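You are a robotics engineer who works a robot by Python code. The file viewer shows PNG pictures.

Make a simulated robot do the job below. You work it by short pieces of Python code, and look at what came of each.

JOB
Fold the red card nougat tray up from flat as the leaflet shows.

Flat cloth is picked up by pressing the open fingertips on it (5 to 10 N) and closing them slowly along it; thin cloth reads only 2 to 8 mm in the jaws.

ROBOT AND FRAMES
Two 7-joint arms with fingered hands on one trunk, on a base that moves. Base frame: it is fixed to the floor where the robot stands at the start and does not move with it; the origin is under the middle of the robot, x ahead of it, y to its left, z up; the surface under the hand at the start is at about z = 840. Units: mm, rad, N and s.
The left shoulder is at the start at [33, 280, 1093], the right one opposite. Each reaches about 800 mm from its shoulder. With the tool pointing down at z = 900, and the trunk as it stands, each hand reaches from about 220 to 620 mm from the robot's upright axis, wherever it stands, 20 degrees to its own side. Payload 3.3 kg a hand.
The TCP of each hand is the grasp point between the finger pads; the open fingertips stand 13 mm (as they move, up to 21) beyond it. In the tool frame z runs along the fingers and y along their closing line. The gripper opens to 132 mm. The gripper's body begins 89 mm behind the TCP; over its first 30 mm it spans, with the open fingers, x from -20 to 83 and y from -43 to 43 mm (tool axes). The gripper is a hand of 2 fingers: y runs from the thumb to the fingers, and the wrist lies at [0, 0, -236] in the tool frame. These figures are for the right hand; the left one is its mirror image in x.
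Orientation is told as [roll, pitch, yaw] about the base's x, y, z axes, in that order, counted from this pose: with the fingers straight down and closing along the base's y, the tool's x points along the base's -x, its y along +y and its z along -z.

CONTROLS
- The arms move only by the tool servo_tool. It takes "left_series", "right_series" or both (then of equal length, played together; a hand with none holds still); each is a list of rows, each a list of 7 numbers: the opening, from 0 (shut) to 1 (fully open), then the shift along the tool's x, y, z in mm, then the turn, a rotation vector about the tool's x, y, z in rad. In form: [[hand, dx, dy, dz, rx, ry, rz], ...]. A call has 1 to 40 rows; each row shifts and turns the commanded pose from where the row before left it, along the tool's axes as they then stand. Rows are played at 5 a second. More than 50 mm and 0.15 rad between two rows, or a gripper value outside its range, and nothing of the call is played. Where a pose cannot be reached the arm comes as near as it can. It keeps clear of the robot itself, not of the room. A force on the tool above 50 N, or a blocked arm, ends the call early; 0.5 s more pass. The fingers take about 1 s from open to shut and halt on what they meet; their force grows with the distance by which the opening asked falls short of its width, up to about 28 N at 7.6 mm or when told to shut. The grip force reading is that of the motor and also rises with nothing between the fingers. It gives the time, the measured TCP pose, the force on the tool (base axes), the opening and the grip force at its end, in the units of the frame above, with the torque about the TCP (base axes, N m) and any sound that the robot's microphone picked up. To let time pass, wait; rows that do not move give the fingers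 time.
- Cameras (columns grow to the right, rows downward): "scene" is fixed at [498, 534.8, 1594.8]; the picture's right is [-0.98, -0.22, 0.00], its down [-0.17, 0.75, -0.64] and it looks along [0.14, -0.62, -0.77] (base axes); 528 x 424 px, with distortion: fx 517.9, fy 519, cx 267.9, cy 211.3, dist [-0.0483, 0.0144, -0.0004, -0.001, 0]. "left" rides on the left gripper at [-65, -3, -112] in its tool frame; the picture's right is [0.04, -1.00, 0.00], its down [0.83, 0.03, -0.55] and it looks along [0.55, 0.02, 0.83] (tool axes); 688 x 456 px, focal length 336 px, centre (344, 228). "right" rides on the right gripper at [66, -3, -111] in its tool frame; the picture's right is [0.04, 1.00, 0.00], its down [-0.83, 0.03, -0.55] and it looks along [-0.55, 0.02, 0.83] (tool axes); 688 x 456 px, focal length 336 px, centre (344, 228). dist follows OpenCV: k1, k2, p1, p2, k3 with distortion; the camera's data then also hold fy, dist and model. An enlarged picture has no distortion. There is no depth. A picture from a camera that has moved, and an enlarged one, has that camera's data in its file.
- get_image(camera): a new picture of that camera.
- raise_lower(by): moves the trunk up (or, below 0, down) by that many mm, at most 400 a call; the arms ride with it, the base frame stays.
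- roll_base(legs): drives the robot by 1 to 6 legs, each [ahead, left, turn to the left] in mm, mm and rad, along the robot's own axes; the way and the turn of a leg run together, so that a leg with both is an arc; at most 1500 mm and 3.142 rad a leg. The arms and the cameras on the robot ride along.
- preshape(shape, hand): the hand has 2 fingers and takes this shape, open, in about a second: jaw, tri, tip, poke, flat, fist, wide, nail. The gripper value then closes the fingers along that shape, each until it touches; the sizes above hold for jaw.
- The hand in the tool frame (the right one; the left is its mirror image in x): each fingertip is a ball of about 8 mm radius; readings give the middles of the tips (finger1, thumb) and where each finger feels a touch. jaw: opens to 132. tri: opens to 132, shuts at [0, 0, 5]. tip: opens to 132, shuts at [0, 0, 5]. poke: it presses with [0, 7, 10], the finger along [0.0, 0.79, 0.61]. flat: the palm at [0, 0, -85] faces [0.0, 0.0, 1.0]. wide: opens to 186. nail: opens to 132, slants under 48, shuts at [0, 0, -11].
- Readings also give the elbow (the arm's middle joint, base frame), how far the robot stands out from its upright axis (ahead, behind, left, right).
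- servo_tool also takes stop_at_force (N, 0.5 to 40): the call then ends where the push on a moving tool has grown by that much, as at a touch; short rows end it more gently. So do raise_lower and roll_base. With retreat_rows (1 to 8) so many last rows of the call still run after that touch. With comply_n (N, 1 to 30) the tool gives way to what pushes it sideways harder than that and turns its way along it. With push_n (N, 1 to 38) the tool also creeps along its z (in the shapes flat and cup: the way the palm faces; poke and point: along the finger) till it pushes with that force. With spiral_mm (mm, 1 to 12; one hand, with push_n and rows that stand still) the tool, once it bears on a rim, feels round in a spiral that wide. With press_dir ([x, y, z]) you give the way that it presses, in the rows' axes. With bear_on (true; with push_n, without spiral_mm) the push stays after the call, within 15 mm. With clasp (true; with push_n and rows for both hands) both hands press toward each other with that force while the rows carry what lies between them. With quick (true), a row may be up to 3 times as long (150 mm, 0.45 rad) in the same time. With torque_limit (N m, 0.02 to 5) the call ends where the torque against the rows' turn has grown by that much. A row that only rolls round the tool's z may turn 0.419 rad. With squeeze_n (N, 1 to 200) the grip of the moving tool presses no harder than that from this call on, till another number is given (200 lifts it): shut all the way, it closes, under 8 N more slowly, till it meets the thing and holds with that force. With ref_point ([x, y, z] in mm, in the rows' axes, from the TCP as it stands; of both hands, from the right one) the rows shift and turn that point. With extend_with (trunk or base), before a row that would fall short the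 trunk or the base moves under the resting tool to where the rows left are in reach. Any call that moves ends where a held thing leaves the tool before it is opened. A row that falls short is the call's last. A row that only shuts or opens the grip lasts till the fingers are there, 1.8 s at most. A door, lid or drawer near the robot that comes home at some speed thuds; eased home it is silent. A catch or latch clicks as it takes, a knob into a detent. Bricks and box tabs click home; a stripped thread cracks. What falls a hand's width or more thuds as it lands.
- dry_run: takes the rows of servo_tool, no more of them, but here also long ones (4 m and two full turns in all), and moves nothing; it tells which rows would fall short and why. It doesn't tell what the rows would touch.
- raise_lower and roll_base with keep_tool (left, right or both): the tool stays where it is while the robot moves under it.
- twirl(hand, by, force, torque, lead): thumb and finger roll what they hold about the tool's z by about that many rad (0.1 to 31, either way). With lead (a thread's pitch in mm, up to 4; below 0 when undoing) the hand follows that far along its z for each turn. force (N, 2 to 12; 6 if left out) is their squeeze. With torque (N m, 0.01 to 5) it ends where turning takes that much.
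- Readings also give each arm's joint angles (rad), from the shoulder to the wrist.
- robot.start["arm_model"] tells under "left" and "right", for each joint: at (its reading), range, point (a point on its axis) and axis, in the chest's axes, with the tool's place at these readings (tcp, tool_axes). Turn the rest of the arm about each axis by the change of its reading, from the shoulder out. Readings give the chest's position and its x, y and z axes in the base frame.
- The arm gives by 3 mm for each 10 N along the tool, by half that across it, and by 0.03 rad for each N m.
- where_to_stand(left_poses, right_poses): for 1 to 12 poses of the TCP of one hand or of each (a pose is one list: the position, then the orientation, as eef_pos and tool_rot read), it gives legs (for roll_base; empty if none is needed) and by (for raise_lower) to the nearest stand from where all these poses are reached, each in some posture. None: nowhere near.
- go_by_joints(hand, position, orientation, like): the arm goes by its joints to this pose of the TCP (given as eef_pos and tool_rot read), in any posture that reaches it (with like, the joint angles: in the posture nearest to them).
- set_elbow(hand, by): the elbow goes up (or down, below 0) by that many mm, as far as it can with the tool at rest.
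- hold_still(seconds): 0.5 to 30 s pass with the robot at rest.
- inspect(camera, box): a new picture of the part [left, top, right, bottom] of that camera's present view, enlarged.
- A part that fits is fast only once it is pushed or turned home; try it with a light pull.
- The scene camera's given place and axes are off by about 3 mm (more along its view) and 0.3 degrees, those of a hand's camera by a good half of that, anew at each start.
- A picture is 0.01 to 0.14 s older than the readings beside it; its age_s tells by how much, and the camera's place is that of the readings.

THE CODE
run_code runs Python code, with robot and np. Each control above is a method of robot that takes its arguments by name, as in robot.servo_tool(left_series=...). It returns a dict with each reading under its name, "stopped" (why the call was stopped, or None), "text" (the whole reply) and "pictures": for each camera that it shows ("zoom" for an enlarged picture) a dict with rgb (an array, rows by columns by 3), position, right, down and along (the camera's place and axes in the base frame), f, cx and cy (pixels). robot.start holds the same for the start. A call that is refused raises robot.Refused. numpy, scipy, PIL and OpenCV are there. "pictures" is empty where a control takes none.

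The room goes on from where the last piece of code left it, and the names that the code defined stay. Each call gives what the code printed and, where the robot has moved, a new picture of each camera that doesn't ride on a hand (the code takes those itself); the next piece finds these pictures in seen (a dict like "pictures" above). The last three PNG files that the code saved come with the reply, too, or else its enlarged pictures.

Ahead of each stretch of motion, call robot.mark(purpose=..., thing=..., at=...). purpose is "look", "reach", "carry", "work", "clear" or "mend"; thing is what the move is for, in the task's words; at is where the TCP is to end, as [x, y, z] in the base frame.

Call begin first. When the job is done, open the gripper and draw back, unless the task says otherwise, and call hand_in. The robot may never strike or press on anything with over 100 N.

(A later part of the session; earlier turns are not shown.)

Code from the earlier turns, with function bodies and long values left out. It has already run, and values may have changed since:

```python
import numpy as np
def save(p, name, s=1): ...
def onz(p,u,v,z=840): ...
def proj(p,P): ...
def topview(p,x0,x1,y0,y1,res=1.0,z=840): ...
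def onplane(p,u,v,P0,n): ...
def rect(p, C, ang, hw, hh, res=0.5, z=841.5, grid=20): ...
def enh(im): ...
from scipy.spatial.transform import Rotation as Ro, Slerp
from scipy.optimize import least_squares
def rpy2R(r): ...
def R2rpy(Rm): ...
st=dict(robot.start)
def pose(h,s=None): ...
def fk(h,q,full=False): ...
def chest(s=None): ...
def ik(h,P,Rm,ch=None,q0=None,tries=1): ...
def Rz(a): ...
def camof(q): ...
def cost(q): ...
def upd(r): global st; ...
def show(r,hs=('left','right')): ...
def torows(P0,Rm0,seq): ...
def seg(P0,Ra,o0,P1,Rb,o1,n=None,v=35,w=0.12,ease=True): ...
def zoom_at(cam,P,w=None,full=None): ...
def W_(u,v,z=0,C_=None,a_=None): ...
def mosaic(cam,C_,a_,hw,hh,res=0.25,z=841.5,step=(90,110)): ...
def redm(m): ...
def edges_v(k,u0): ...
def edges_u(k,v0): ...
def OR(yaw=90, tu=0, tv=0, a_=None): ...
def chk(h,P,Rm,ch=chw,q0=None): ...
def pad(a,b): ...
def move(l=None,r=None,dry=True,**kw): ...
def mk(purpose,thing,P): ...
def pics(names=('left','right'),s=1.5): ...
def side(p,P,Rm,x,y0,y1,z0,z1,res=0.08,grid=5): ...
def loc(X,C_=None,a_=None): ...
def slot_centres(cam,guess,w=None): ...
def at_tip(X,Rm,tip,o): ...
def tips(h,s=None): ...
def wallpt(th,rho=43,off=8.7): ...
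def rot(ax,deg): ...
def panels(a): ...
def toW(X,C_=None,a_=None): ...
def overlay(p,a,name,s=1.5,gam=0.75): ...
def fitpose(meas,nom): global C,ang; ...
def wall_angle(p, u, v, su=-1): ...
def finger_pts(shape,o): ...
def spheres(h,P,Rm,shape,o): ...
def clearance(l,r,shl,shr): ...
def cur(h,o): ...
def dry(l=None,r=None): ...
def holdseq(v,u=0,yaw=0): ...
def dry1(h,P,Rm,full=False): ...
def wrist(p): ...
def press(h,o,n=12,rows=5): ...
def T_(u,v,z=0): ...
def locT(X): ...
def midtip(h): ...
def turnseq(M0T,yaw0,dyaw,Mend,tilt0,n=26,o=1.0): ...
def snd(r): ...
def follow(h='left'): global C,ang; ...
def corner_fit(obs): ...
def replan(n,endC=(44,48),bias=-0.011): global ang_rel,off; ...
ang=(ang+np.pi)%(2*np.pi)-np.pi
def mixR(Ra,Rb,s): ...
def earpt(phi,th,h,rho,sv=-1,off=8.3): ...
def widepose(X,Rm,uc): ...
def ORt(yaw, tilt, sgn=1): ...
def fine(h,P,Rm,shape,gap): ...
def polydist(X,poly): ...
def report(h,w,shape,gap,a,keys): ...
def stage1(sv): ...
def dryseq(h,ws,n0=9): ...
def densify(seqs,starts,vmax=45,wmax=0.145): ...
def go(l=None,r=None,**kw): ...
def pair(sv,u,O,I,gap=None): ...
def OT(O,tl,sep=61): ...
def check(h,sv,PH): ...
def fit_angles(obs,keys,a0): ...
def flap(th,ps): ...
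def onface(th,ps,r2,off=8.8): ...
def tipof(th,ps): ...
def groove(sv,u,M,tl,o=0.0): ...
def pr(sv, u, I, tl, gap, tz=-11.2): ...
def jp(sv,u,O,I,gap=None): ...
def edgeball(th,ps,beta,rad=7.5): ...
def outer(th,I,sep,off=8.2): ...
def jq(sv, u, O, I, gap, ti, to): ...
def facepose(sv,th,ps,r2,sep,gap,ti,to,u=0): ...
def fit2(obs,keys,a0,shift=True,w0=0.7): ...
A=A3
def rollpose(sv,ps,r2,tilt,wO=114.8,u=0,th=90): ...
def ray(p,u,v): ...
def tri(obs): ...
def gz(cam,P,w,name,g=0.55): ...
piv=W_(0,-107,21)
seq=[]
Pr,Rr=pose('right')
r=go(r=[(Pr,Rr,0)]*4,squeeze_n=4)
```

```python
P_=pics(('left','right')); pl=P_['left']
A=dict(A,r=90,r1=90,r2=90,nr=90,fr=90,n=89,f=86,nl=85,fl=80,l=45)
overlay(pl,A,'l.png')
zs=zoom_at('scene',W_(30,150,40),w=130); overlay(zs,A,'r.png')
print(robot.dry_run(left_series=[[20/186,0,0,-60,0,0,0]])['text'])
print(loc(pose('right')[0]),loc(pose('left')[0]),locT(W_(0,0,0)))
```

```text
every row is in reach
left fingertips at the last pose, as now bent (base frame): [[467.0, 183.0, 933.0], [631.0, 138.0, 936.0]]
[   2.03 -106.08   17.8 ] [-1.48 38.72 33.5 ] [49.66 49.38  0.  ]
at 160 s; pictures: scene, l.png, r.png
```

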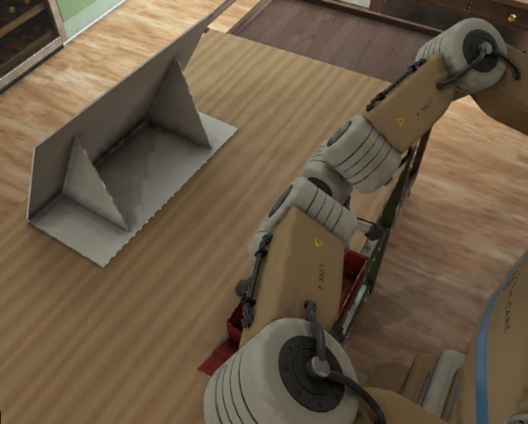

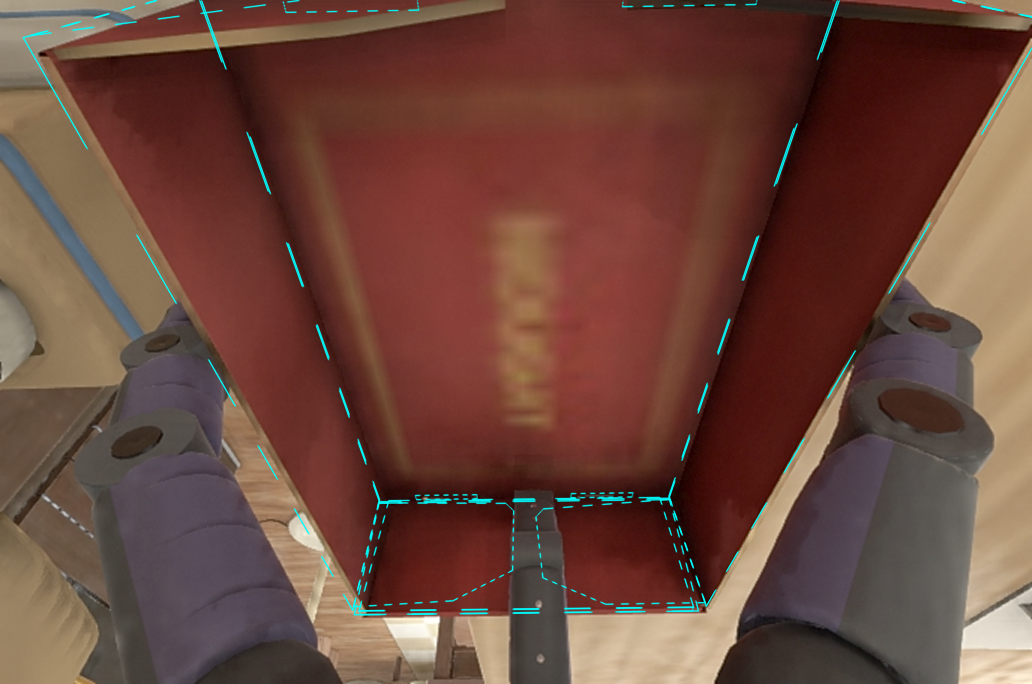

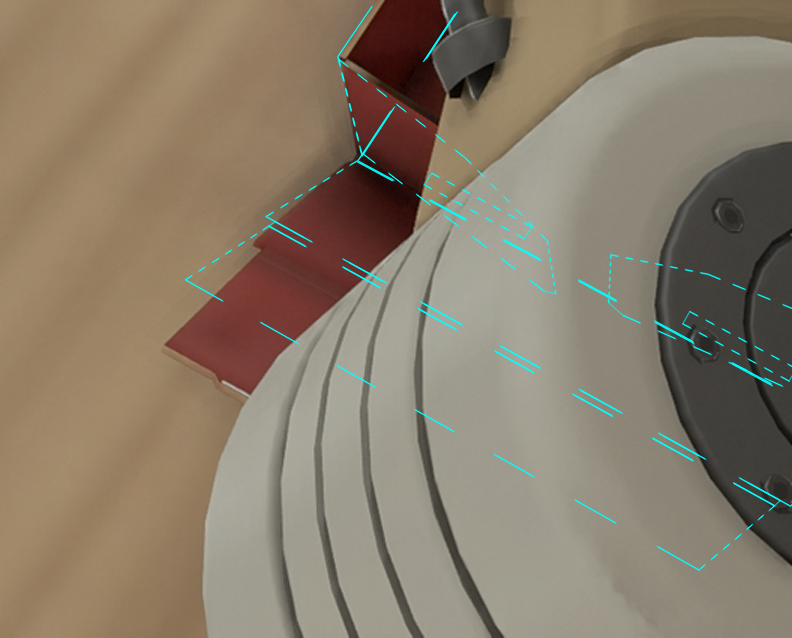

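```python
A=fit2([(zs,253,243,'l',2),(zs,163,348,'l2',2),(zs,358,159,'l',1),(zs,343,60,'f',2)],['l','l*'],A,w0=1.0)
print(panels(A)['l2'].round(0))
Pl,Rl=pose('left')
OW=lambda g:g/186
def lp(O,I,gap=None,u=0):
    w=jp(1,u,O,I,gap); return (w[0],w[1],w[2]*132/186)
Rpre=ORt(0,62,1); Ppre=W_(0,228,52)
L=[(Pl+[0,0,8],Rl,1.0),(W_(0,50,72),Rl,1.0),(W_(0,95,112),mixR(Rl,Rpre,0.2),0.8),(W_(0,170,130),mixR(Rl,Rpre,0.55),0.45),(W_(0,228,105),mixR(Rl,Rpre,0.85),0.15),(W_(0,238,70),Rpre,OW(4)),(Ppre,Rpre,OW(4))]
Ld=densify([L],[pose('left')])[0]; print(len(Ld),dry(l=Ld))
A45=dict(A,l=47)
for w in Ld: print(loc(w[0]).round(0),round(w[2]*186),report('left',w,'jaw',w[2]*186,A45,['l2','n','f','nl','fl']),'||',report('left',w,'jaw',w[2]*186,A,['l2']))
```

```text
{'l': 36.4, 'l*': 2.1} shift [-0.4 -0.2 -0.3] [ 5.  1. -0. -0. -1.  2. -4. -4. -0. -0. -0.]
[[-69. 152.  34.]
 [ 69. 152.  34.]
 [ 66. 191.  66.]
 [-66. 191.  66.]]
17 every row is in reach
[-1. 39. 42.] 186 l2 64cam | n 14+m | f 9-J2 | nl 57+J2 | fl 50-J2 | table 29-d || l2 84cam | table 29-d
[-0. 50. 72.] 186 l2 85cam | n 24+d | f 22-d | nl 57+J2 | fl 52-J2 | table 60-d || l2 100-J2 | table 60-d
[-0. 65. 85.] 174 l2 77+d | n 23+d | f 31-d | nl 39+d | fl 53-d | table 78+d || l2 86+d | table 78+d
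[-0. 80. 99.] 161 l2 60+d | n 25+d | f 46-d | nl 28+d | fl 60-d | table 82+d || l2 70+d | table 82+d
[ -0.  95. 112.] 149 l2 49+d | n 31+d | f 63-d | nl 32+d | fl 70-d | table 87+d || l2 61+d | table 87+d
[ -0. 110. 116.] 136 l2 33+d | n 38+d | f 72-d | nl 39+d | fl 75-d | table 84+d || l2 48+d | table 84+d
[ -0. 125. 119.] 123 l2 20+d | n 52+d | f 80-d | nl 51+d | fl 80-d | table 83+d || l2 37+d | table 83+d
[ -0. 140. 123.] 110 l2 9+d | n 67+d | f 88-d | nl 63+d | fl 84+d | table 84+d || l2 28+d | table 84+d
[ -0. 155. 126.] 97 l2 5+d | n 84+d | f 98-d | nl 77+d | fl 88+d | table 87+d || l2 22+d | table 87+d
[ -0. 170. 130.] 84 l2 14+d | n 99+d | f 108-d | nl 90+d | fl 96+d | table 90+d || l2 23+d | table 90+d
[  0. 184. 124.] 70 l2 21+d | n 111+d | f 112-d | nl 98+d | fl 99-d | table 85+d || l2 21+d | table 85+d
[ -0. 199. 118.] 56 l2 30+d | n 122+d | f 119-d | nl 108+d | fl 102-d | table 81+d || l2 25+d | table 81+d
[ -0. 213. 111.] 42 l2 40+d | n 133+d | f 127-d | nl 117-d | fl 108-d | table 78+d || l2 31+d | table 78+d
[ -0. 228. 105.] 28 l2 44-d | n 141-d | f 137-d | nl 123-d | fl 116-d | table 77+d || l2 40+d | table 77+d
[ -0. 233.  88.] 16 l2 38-d | n 137-d | f 137-d | nl 118-d | fl 112-d | table 63+J1 || l2 35-d | table 63+J1
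[  0. 238.  70.] 4 l2 43-d | n 138-d | f 139-d | nl 117-d | fl 111-d | table 45+p || l2 31-d | table 45+p
[ -0. 228.  52.] 4 l2 38-d | n 128-d | f 129-d | nl 103-d | fl 97-d | table 27+p || l2 20-d | table 27+p
at 160 s; pictures: scene
```

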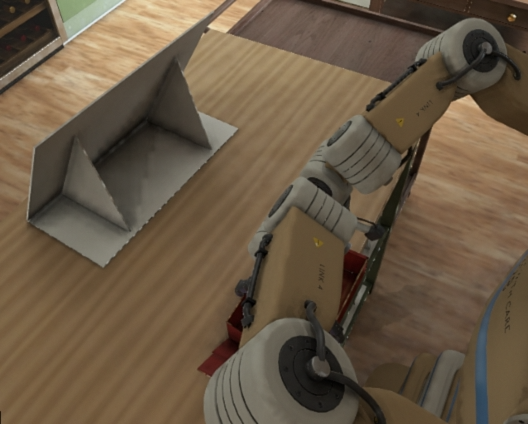

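```python
Ppre=W_(0,220,50)
L=[(Pl+[0,0,8],Rl,1.0),(W_(0,50,72),Rl,1.0),(W_(0,95,116),mixR(Rl,Rpre,0.2),0.8),(W_(0,170,138),mixR(Rl,Rpre,0.55),0.42),(W_(0,222,108),mixR(Rl,Rpre,0.85),0.15),(W_(0,229,74),Rpre,OW(4)),(Ppre,Rpre,OW(4))]
mk('reach','left end wall of the tray',Ppre)
r=go(l=L,r=cur('right',0),squeeze_n=10)
print(st['left_fingertips'],tips('left'),tips('right'))
P_=pics(('left','right'))
sc=robot.get_image(camera='scene')['pictures']['scene']; zs=zoom_at('scene',W_(0,20,30),w=220,full=sc); overlay(zs,A,'s.png')
```

```text
t 164.8 stopped: None
left [600.1 325.5 889.7] [-1.08  0.   -0.3 ] F [0.9 0.8 0.1] open 3.8 g 0.0
right [506.5  13.4 856.1] [-0.14  0.   -0.29] F [-0.5  0.9  0.7] open 10.2 g 10.2
[[-0.3, 9.5, 5.3], [0.2, -11.3, 5.0]] [array([ -0.39, 219.74,  38.02]), array([ -0.82, 210.13,  56.47])] [array([  1.47, -96.05,  10.25]), array([   1.32, -113.94,   14.42])]
at 165 s; pictures: scene, l.png, r.png, s.png
```

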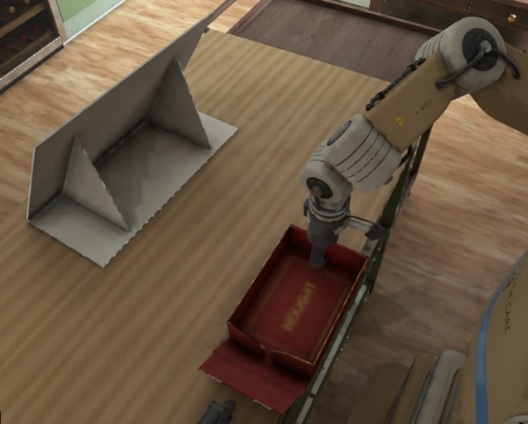

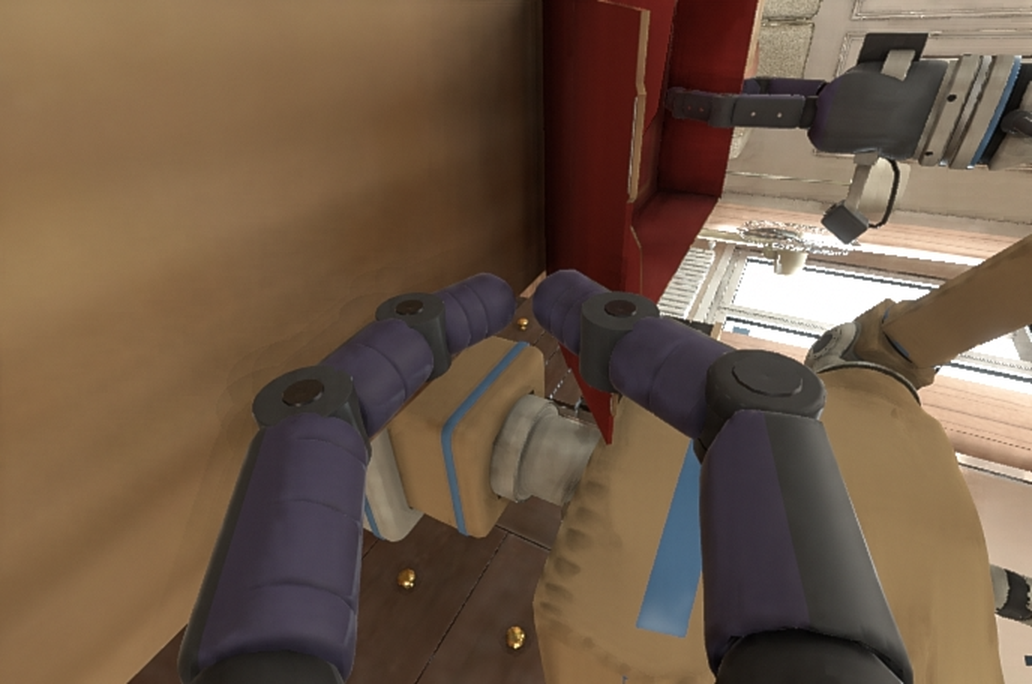

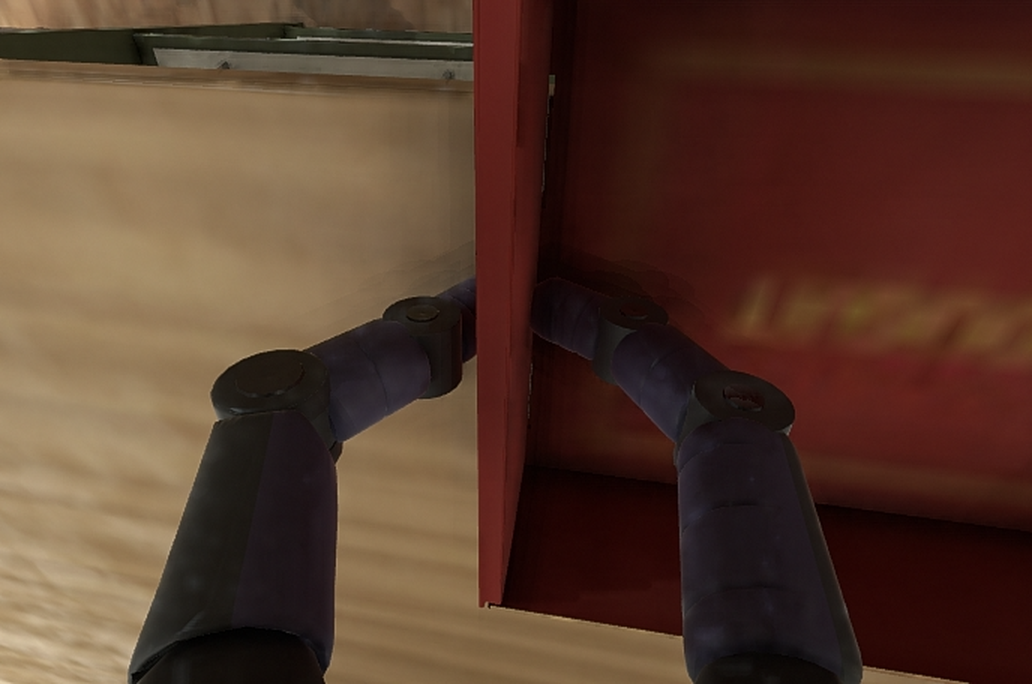

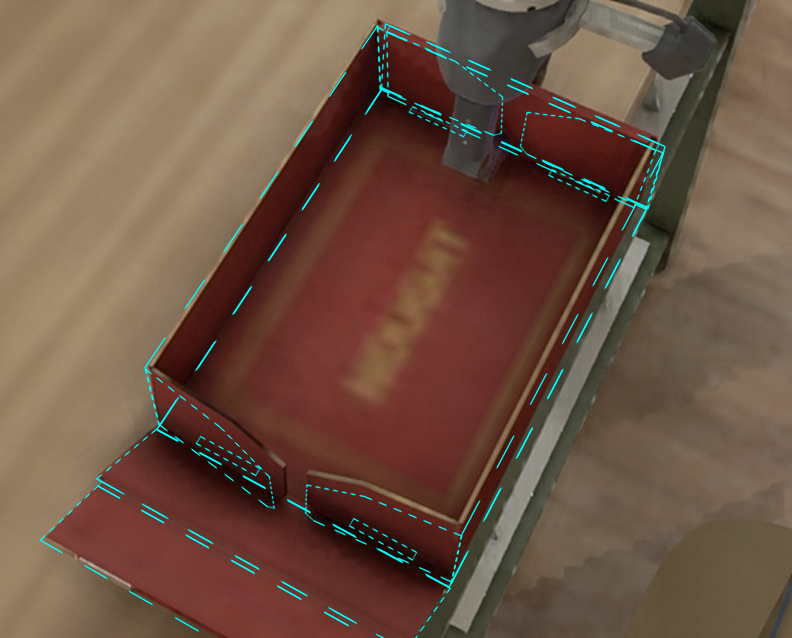

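```python
pl=P_['left']
def fitall(obs,keys,a0,w0=0.3):
    def mkA(x):
        a=dict(a0)
        for k,v in zip(keys,x):
            if k.endswith('*'): a[k[0]+'1']=a[k[0]+'2']=v/2
            else: a[k]=v
        return a
    def f(x):
        pn=panels(mkA(x)); out=[]
        for p,u,v,nm,i,wt in obs:
            X=Rz(np.radians(x[-1]))@pn[nm][i]+[x[-3],x[-2],0]
            out+=list(wt*(proj(p,toW(X))[0]*1.5-[u,v]))
        return np.array(out+list(w0*x[-3:]))
    x0=[a0.get(k,0) if not k.endswith('*') else 2*a0[k[0]+'1'] for k in keys]+[0,0,0]
    s=least_squares(f,x0); print(dict(zip(keys,np.round(s.x,1).tolist())),'du,dv,turn',s.x[-3:].round(1),np.round(s.fun)); return mkA(s.x),s.x[-3:]
obs=[(zs,379,22,'f',1,1),(zs,655,139,'n',1,1),(zs,460,522,'n',2,1),(zs,149,369,'f',2,1),(zs,42,540,'l2',2,1),(zs,99,479,'l',2,1),(zs,158,430,'l',1,1),(zs,449,587,'l',0,1),
     (pl,649,11,'l2',2,0.7),(pl,611,443,'l2',3,0.7)]
A5,d=fitall(obs,['l','l*','n','f'],A)
overlay(pl,A5,'l.png')
zz=gz('scene',W_(0,104,25),100,'a.png',0.7)
```

```text
{'l': 37.1, 'l*': 3.2, 'n': 92.5, 'f': 88.4} du,dv,turn [ 0.8 -1.1  1. ] [-3.  3. -2.  3. -1.  4.  1.  1.  4. -3.  1. -0. -1. -0.  5. -3. -3. -3.
 -1. -1.  0. -0.  0.]
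at 165 s; pictures: l.png, a.png
```

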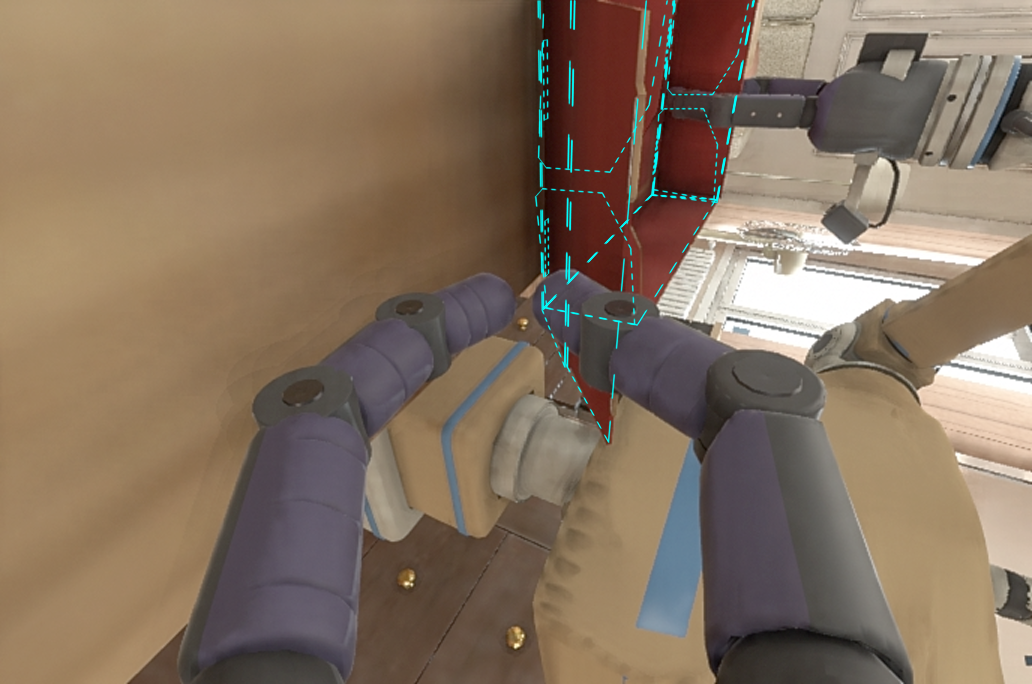

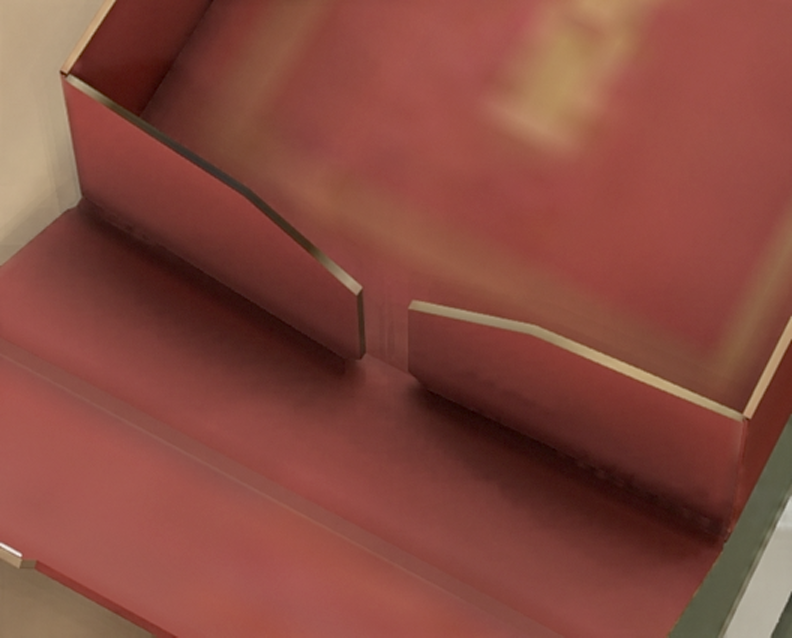

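```python
C=W_(d[0],d[1],0)[:2]; ang=ang+np.radians(d[2]); A=dict(A5,n=91,f=88)
def tiltpose(th,ps,r2,tilt,gap):
    I=onface(th,ps,r2,8.2); t=np.radians(tilt); O=I+(gap+16.6)*np.array([np.cos(t),-np.sin(t)]); return lp(O,I,gap),I,O
L=[]
for th,ps,r2,tl,g in((37,3,44,64,4),(47,3,44,68,4),(57,3,45,70,12),(67,3,45,72,22),(77,3,45,72,33),(86,3,45,72,44.4),(90,12,45,72,44.4),(90,25,45,69,44.4)):
    w,I,O=tiltpose(th,ps,r2,tl,g); L.append(w); print(th,ps,I.round(1),O.round(1),report('left',w,'jaw',g,dict(A,l=th,l1=ps/2,l2=ps/2),['l','l2']))
for ps,r2 in((37,44),(48,44)):
    I=onface(90,ps,r2,8.2); O=outer(88,I,61); L.append(lp(O,I,44.4)); print(ps,I.round(1),O.round(1))
print(dry(l=densify([L],[pose('left')])[0]))
mk('work','left end wall of the tray',L[-1][0])
r=go(l=L)
print(st['left_fingertips'],tips('left'),r.get('left_touch'))
P_=pics(('left',))
sc=robot.get_image(camera='scene')['pictures']['scene']; zs=zoom_at('scene',W_(0,20,30),w=220,full=sc); overlay(zs,dict(A,l=90,l1=24,l2=24),'s.png')
```

```text
37 3 [190.2  57. ] [199.2  38.4] l 40-d | l2 -2-d | table 23+p
47 3 [179.2  70.7] [186.9  51.6] l 38+d | l2 -0-d | table 32+p
57 3 [166.4  83.2] [176.2  56.4] l 35+d | l2 -0-d | table 36+p
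67 3 [151.2  92.5] [163.1  55.8] l 29+d | l2 -0-d | table 35+p
77 3 [134.5  98.9] [149.9  51.7] l 24+d | l2 -0-d | table 34+p
86 3 [118.8 102.2] [137.7  44.2] l 20+d | l2 -0-d | table 29+p
90 12 [104.2 103.1] [123.1  45.1] l 9+d | l2 -0-d | table 30+p
90 25 [ 93.5 101.6] [115.4  44.7] l 1+d | l2 -0-d | table 33+p
37 [84.8 97.3] [115.7  44.7]
48 [77.2 92.6] [115.8  45.4]
every row is in reach
t 167.6 stopped: None
left [564.2 211.2 914.9] [-0.89 -0.01 -0.28] F [0.8 0.7 1.3] open 43.7 g 0.1
right [506.5  13.2 856.1] [-0.14 -0.   -0.29] F [-0.3 -0.5  0.9] open 10.3 g 10.3
[[-0.2, 29.6, 4.7], [0.1, -30.7, 4.3]] [array([ -0.43, 116.13,  48.08]), array([-0.77, 78.68, 95.34])] [None, [2.7, -34.8, 14.0]]
at 168 s; pictures: scene, l.png, s.png
```

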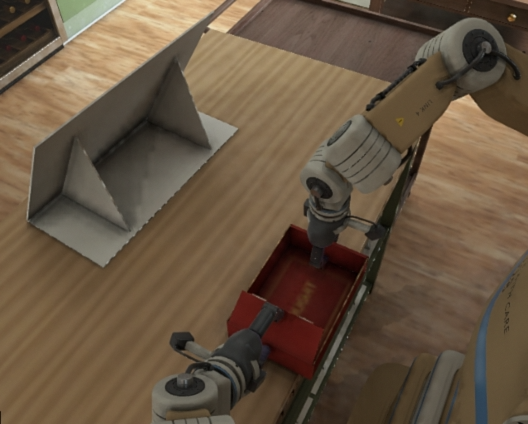

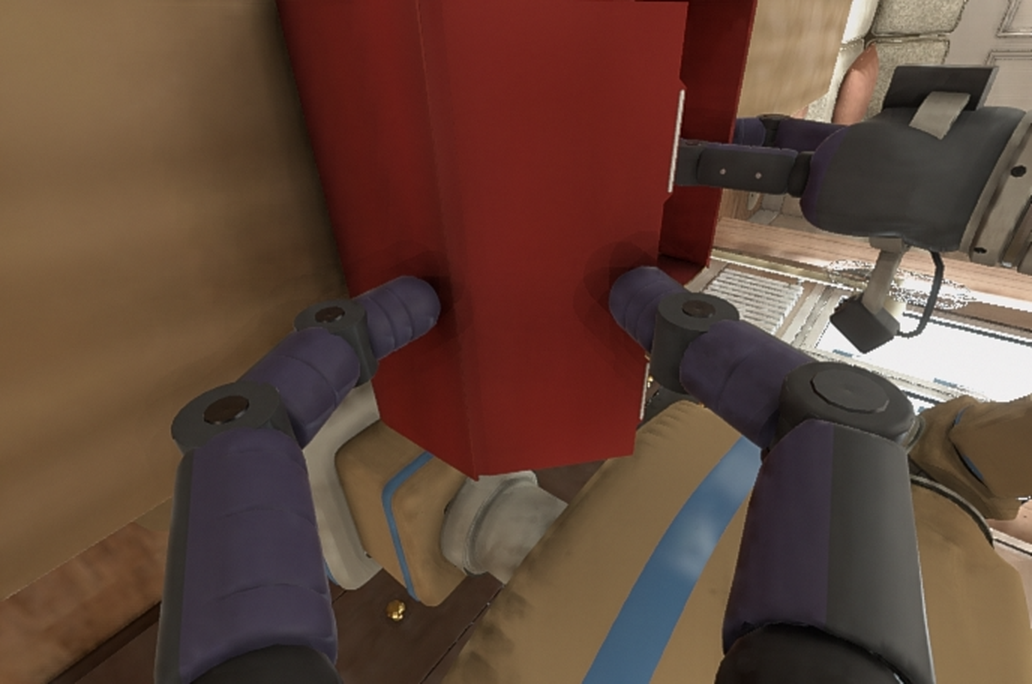

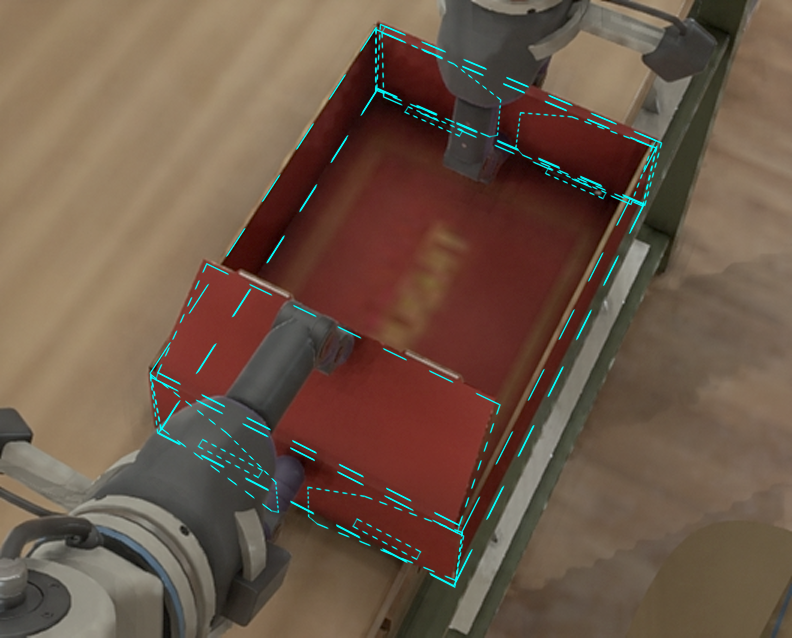

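```python
L=[]
for ps,r2 in((57,43),(66,42.5),(75,42),(84,41.5)):
    I=onface(90,ps,r2,8.2); O=outer(88,I,61); L.append(lp(O,I,44.4)); print(ps,I.round(1),O.round(1))
for ps,r2,tl in ((96,40.5,27),(108,40,19.5),(121,40.5,12),(134,41.5,4.5),(146,43,0)):
    w,I,O,sep=rollpose(1,ps,r2,tl,wO=115); L.append((w[0],w[1],w[2]*132/186)); print(ps,I.round(1),O.round(1),round(sep,1))
L+=[lp((115.2,18),(78,18)),lp((115,17.5),(84,17.5)),lp((114.5,17.5),(90,17.5)),lp((112.3,17.5),(95.7,17.5)),lp((112.3,17.5),(95.7,17.5)),lp((112.3,17.5),(95.7,17.5))]
Ld=densify([L],[pose('left')])[0]; print(len(Ld),[round(w[2]*186,1) for w in Ld],dry(l=Ld))
print(clearance([(w[0],w[1],w[2]*186/132) for w in L],cur('right',0),'jaw','jaw'))
mk('work','left inner wall of the tray',L[-1][0])
r=go(l=L,squeeze_n=18,stop_at_force=14)
print(st['left_fingertips'],tips('left'),r.get('left_touch'),r.get('left_mean force'))
P_=pics(('left',))
sc=robot.get_image(camera='scene')['pictures']['scene']; zs=zoom_at('scene',W_(0,20,30),w=220,full=sc); save(zs,'s.png',1.5)
```

```text
57 [72.5 87.3] [115.7  44.2]
66 [68.3 81.6] [115.7  43.1]
75 [65.1 75.4] [115.6  41.2]
84 [62.9 68.9] [115.5  38. ]
96 [61.9 60. ] [115.  33.] 59.6
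108 [62.2 51.2] [115.   32.5] 56.0
121 [63.6 41.6] [115.   30.7] 52.6
134 [66.8 32.1] [115.   28.3] 48.4
146 [71.3 23.6] [115.   23.6] 43.7
15 [44.4, 44.4, 44.4, 44.4, np.float64(43.0), np.float64(39.4), np.float64(36.0), np.float64(31.8), np.float64(27.1), np.float64(20.6), np.float64(14.4), np.float64(7.9), np.float64(0.0), 0.0, 0.0] every row is in reach
[106. 103.  98.  93.  90.  83.  78.  72.  55.  58.  61.  64.  66.  66.
  66.]
t 171.4 stopped: None
left [564.1 209.5 865.4] [ 0.    0.   -0.28] F [-0.9 -3.6  6.6] open 19.1 g 17.9
right [506.3  13.2 856.4] [-0.14 -0.   -0.29] F [-0.3  1.5  1.5] open 7.7 g 10.5
[[0.4, 11.5, 2.8], [0.2, -16.7, 3.1]] [array([ -0.66, 111.1 ,  21.81]), array([-0.6 , 82.9 , 21.48])] [[0.0, 6.8, 1.6], [-0.1, -11.2, 5.0]] [-0.98, -3.55, 5.62]
at 171 s; pictures: scene, l.png, s.png
```

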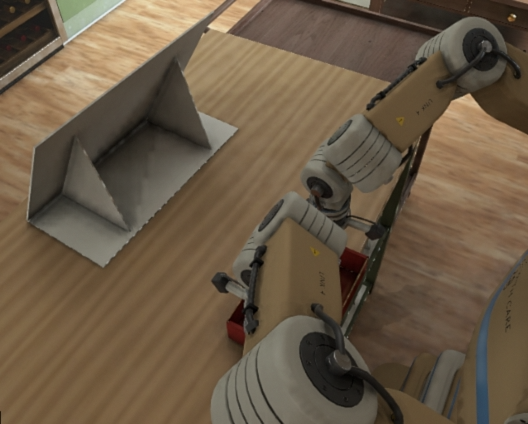

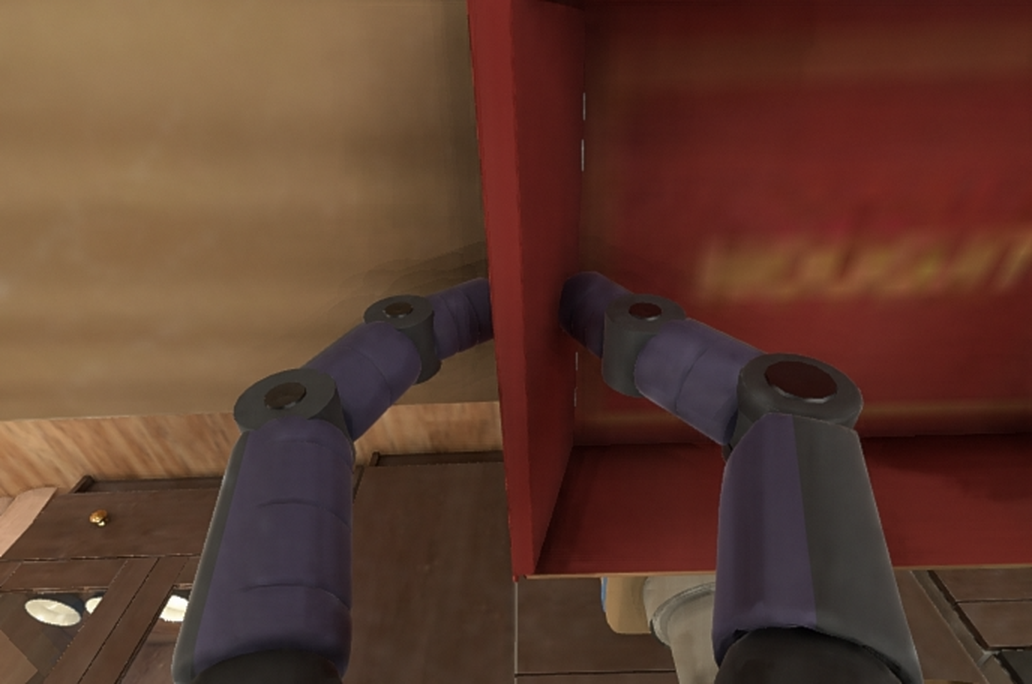

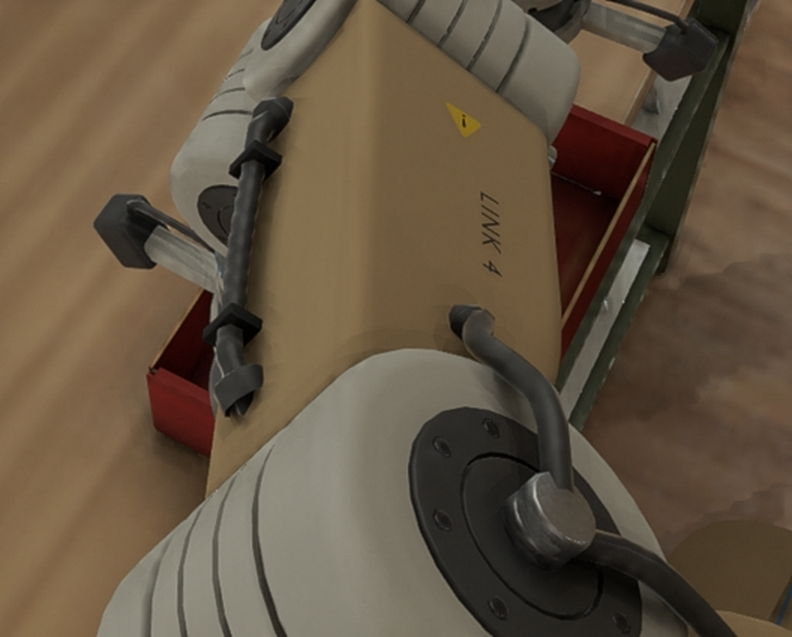

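```python
Pl,Rl=pose('left'); piv=W_(0,107,22); ux=W_(1,0,0)-W_(0,0,0)
L=[]
for d_,up in((-4,0.7),(-8,1.2),(-11,1.5),(-11,1.5),(-11,1.5)):
    Q=Ro.from_rotvec(np.radians(d_)*ux).as_matrix()
    L.append((piv+Q@(Pl-piv)+[0,0,up],Q@Rl,0))
print([loc(w[0]).round(1) for w in L], (Rz(ang).T@L[-1][1])[:,2])
mk('work','left inner wall of the tray',L[-1][0])
r=go(l=L,squeeze_n=22)
print(st['left_fingertips'],tips('left'),r.get('left_touch'),r.get('left_mean force'))
P_=pics(('left',))
```

```text
[array([-0.3, 99.8, 25.8]), array([ -0.3, 100. ,  26.8]), array([ -0.3, 100.2,  27.5]), array([ -0.3, 100.2,  27.5]), array([ -0.3, 100.2,  27.5])] [-0.   -0.19 -0.98]
t 172.5 stopped: None
left [566.1 214.5 866.3] [-0.18  0.01 -0.28] F [ 0.9  1.6 -0.2] open 14.1 g 22.4
right [506.5  13.1 856.5] [-0.14 -0.   -0.29] F [-0.8 -0.9  1.1] open 7.6 g 9.7
[[0.4, 7.5, 1.3], [0.2, -10.7, 2.1]] [array([ -0.14, 112.09,  22.85]), array([-0.02, 94.05, 25.39])] [[-0.6, 1.6, 1.9], [-0.6, -5.6, 1.0]] [0.96, 1.14, -0.32]
at 173 s; pictures: scene, l.png
```

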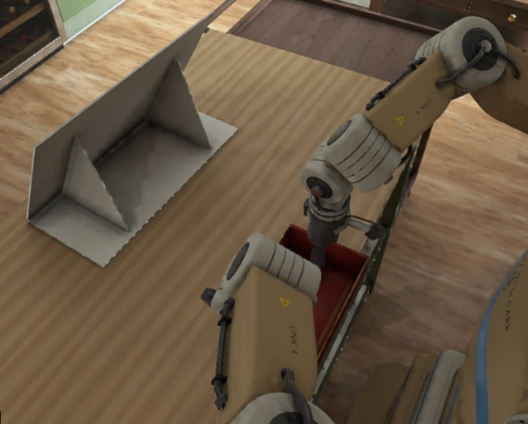

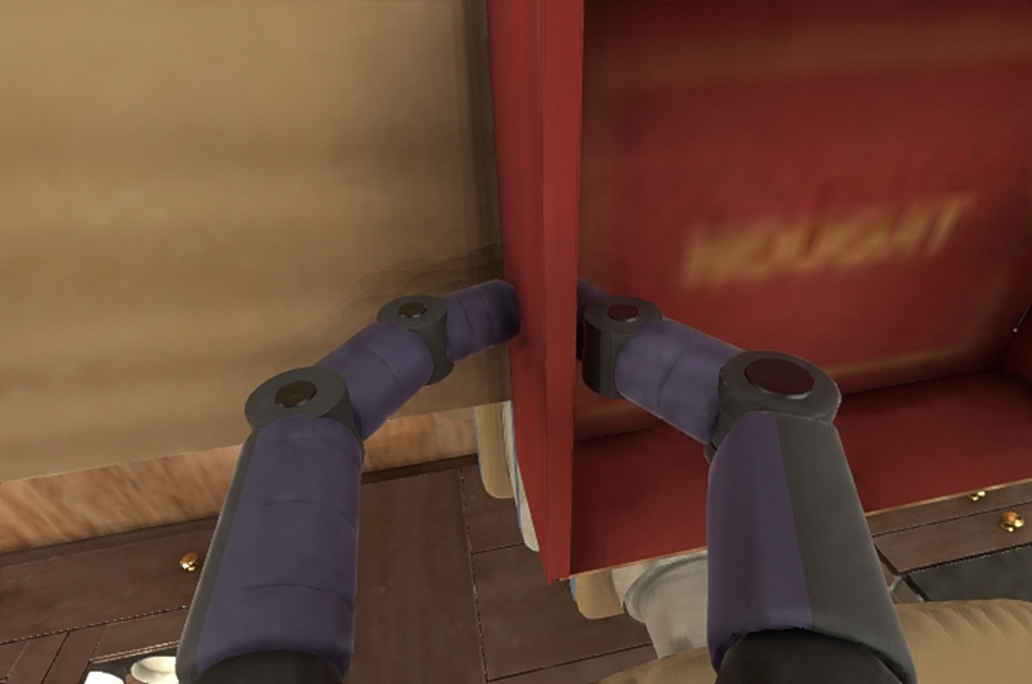

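```python
Pl,Rl=pose('left'); piv=W_(0,107,23)
L=[]
for d_,dn in((5,1.5),(10,3.5),(14,5.5),(14,7.5),(14,7.5),(14,7.5)):
    Q=Ro.from_rotvec(np.radians(d_)*ux).as_matrix()
    L.append((piv+Q@(Pl-piv)-[0,0,dn],Q@Rl,0))
print(clearance(L,cur('right',0),'jaw','jaw'))
mk('work','left inner wall of the tray',L[-1][0])
r=go(l=L,squeeze_n=12,stop_at_force=28)
print(st['left_fingertips'],tips('left'),r.get('left_touch'),r.get('left_mean force'))
P_=pics(('left',))
za=gz('left',W_(38,100,2),115,'a.png'); zb=gz('left',W_(-38,100,2),115,'b.png')
```

```text
[89. 69. 52. 52. 52. 52.]
t 174.2 stopped: None
left [566.5 212.4 862.1] [ 0.06 -0.   -0.29] F [-1.4  1.  11. ] open 12.7 g 12.2
right [506.2  13.1 856.4] [-0.14 -0.   -0.29] F [ 0.3 -1.3  2.3] open 7.6 g 10.0
>> heard: click, click
[[0.0, 7.9, 2.2], [0.1, -9.1, 1.9]] [array([  1.26, 111.05,  19.54]), array([ 1.03, 94.06, 18.9 ])] [[-0.2, 2.7, 2.1], [-0.7, -2.9, 2.2]] [-0.34, 2.39, 10.75]
at 174 s; pictures: scene, l.png, a.png, b.png
```

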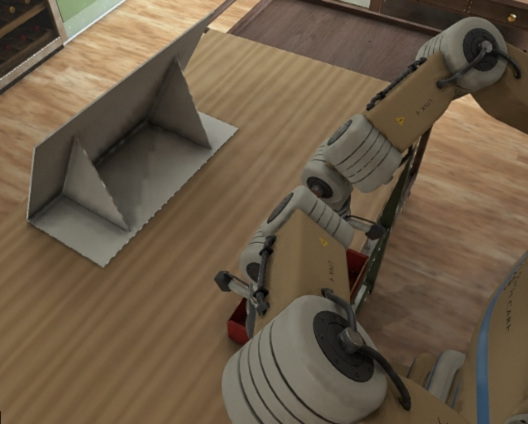

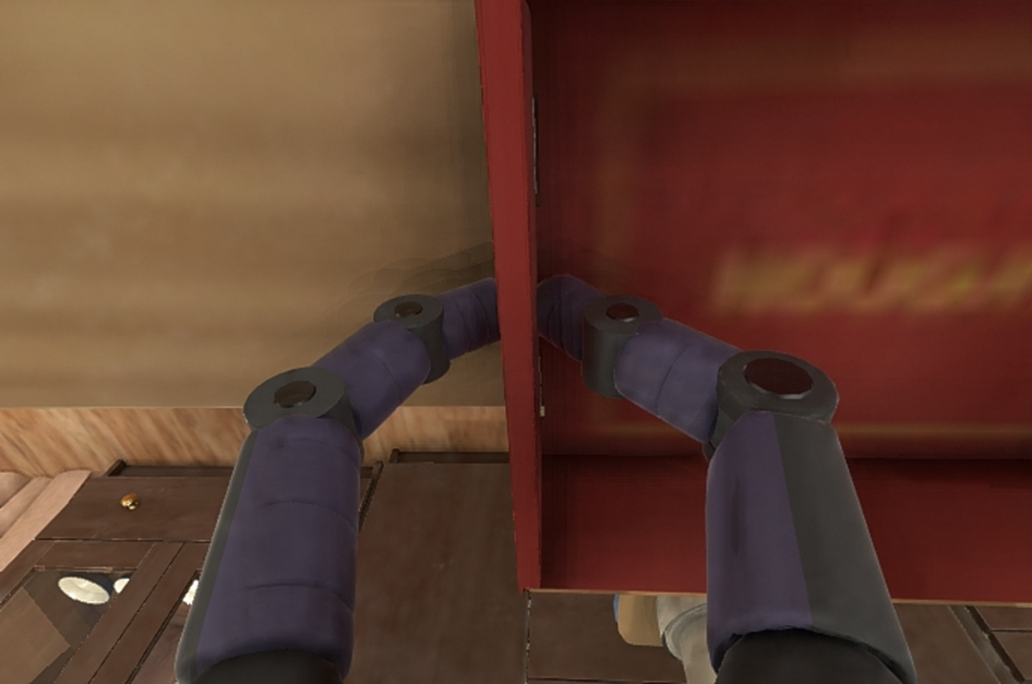

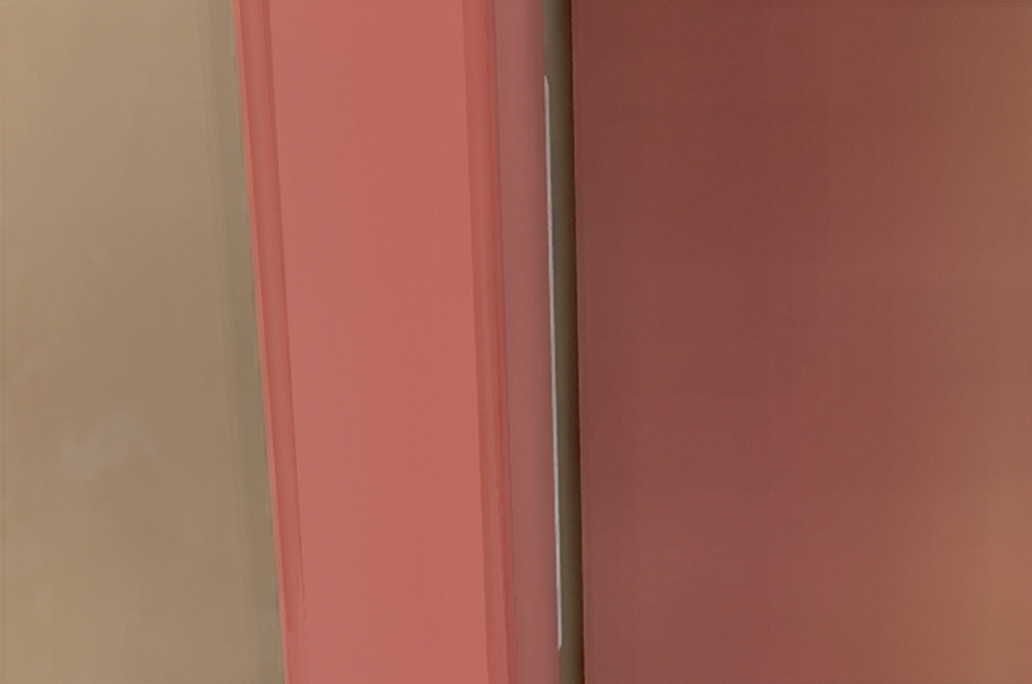

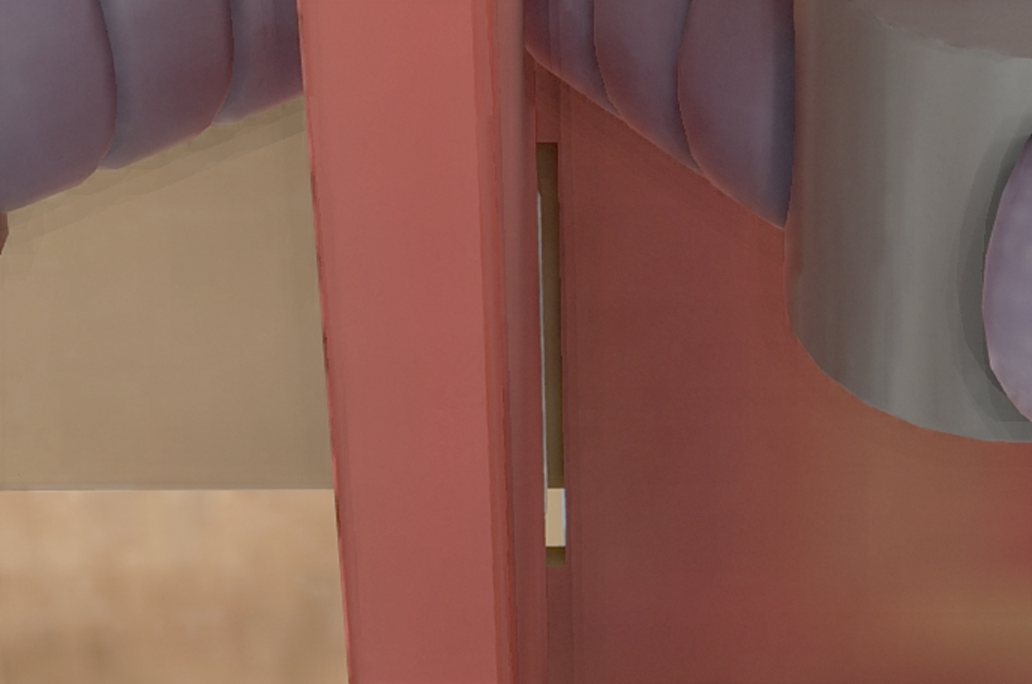

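```python
Pl,Rl=pose('left'); Pr,Rr=pose('right')
D=T_(72,-30,0)-T_(0,0,0); print(D)
prof=[(0,0.0,0),(0.04,1,0),(0.2,1,0),(0.45,1,0),(0.72,1,0),(0.92,1,0),(1,0.5,0),(1,0,0)]
L=[(Pl+D*s+[0,0,3.0+6*h],Rl,0) for s,h,_ in prof]
R=[(Pr+D*s+[0,0,0.3+6*h],Rr,0) for s,h,_ in prof]
print(dry(l=L,r=R))
mk('carry','folded tray',L[-1][0])
r=go(l=L,r=R,squeeze_n=10)
C_old=C.copy(); C=C+D[:2]
print(tips('left'),tips('right'))
P_=pics(('left','right'))
```

```text
[ 61.31 -48.23   0.  ]
right hand would fall short: row 5, 6, 7 (row 5: the arm would meet the robot's body; short by 20.0 mm and 0.0 rad; no clear posture reaches the last pose from here; it d
DRY: right hand would fall short: row 5, 6, 7 (row 5: the arm would meet the robot's body; short by 20.0 mm and 0.0 rad; no clear posture reaches the last pose from here; it does with the base 100.0 mm ahead and 0.0 to the left; it does with the tool turned by [0.244, -0.07, 0.0] rad about the base axes; with extend_with the robot looks for a place from which the rows are in reach)
left fingertips at the last pose, as now bent (base frame): [[630.0, 173.0, 858.0], [625.0, 157.0, 857.0]]
right fingertips at the last pose, as now bent (base frame): [[571.0, -26.0, 850.0], [566.0, -43.0, 856.0]]
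Traceback (most recent call last):
  File "code126", line 8, in <module>
    r=go(l=L,r=R,squeeze_n=10)
  File "code68", line 16, in go
    res=move(l=l,r=r,**kw); show(res); snd(res); return res
                            ~~~~^^^^^
  File "code9", line 8, in show
    print('t',r.get('clock'),'stopped:',r['stopped'])
              ^^^^^
AttributeError: 'NoneType' object has no attribute 'get'
at 174 s; pictures: scene
```

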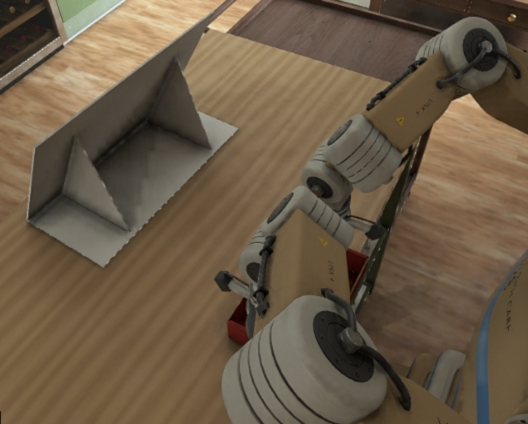

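```python
for du_,dv_ in((72,-45),(72,-55),(72,-65),(60,-45),(60,-55),(50,-45)):
    D=T_(du_,dv_,0)-T_(0,0,0)
    L=[(Pl+D*s+[0,0,3.0+6*h],Rl,0) for s,h,_ in prof]
    R=[(Pr+D*s+[0,0,0.3+6*h],Rr,0) for s,h,_ in prof]
    L2=L+[(L[-1][0]+[0,0,40*k],Rl,0.2) for k in(1,2)]; R2=R+[(R[-1][0]+[0,0,40*k],Rr,0.2) for k in(1,2)]
    print(du_,dv_,dry(l=L2,r=R2))
print([locT(W_(u,v,0)).round(0) for u in(-72,72) for v in(-107,107)])
```

```text
72 -45 right hand would fall short: row 9, 10 (row 9: the arm would meet the robot's body; short by 39.0 mm and 0.0 rad; the last pose is in reach with the trunk moved by 100.0 
72 -55 right hand would fall short: row 9, 10 (row 9: the arm would meet the robot's body; short by 16.0 mm and 0.0 rad; the last pose is in reach with the trunk moved by 100.0 
72 -65 right hand would fall short: row 10 (row 10: the arm would meet the robot's body; short by 25.0 mm and 0.0 rad; the last pose is in reach with the trunk moved by 50.0 mm;
60 -45 right hand would fall short: row 9, 10 (row 9: the arm would meet the robot's body; short by 16.0 mm and 0.0 rad; the last pose is in reach with the trunk moved by 100.0 
60 -55 right hand would fall short: row 10 (row 10: the arm would meet the robot's body; short by 20.0 mm and 0.0 rad; the last pose is in reach with the trunk moved by 50.0 mm;
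50 -45 right hand would fall short: row 10 (row 10: the arm would meet the robot's body; short by 23.0 mm and 0.0 rad; the last pose is in reach with the trunk moved by 50.0 mm;
[array([-22., -58.,   0.]), array([-21., 156.,   0.]), array([122., -59.,   0.]), array([123., 155.,   0.])]
at 174 s; pictures: scene
```

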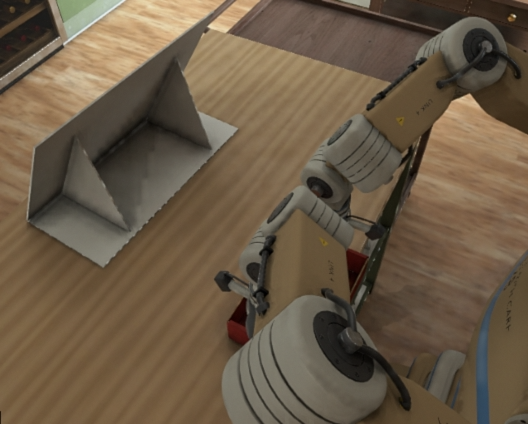

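```python
D=T_(65,-50,0)-T_(0,0,0)
L=[(Pl+D*s+[0,0,3.0+6*h],Rl,0) for s,h,_ in prof]
R=[(Pr+D*s+[0,0,0.3+6*h],Rr,0) for s,h,_ in prof]
Rr2=ORt(0,10,-1)
R2=R+[(R[-1][0]+[0,0,15],mixR(Rr,Rr2,0.35),0.25),(R[-1][0]+[0,0,40],mixR(Rr,Rr2,0.7),0.25),(R[-1][0]+[0,0,75],Rr2,0.25)]
t=dry(l=L,r=R2); print(t)
if 'every row' in t:
    mk('carry','folded tray',L[-1][0])
    r=go(l=L,r=R,squeeze_n=10)
    C=C+D[:2]
    print(tips('left'),tips('right'))
    P_=pics(('left','right'))
```

```text
every row is in reach
t 176.2 stopped: None
left [613.8 145.2 865.4] [ 0.06  0.01 -0.28] F [-3.   2.4 12.7] open 10.7 g 10.6
right [555.6 -54.2 857.2] [-0.14  0.   -0.29] F [ 0.  -0.5  1.7] open 8.6 g 9.8
[array([  0.23, 109.45,  22.07]), array([-0.24, 91.05, 21.54])] [array([ -0.32, -97.59,  11.05]), array([  -0.98, -114.73,   15.52])]
at 176 s; pictures: scene, l.png, r.png
```

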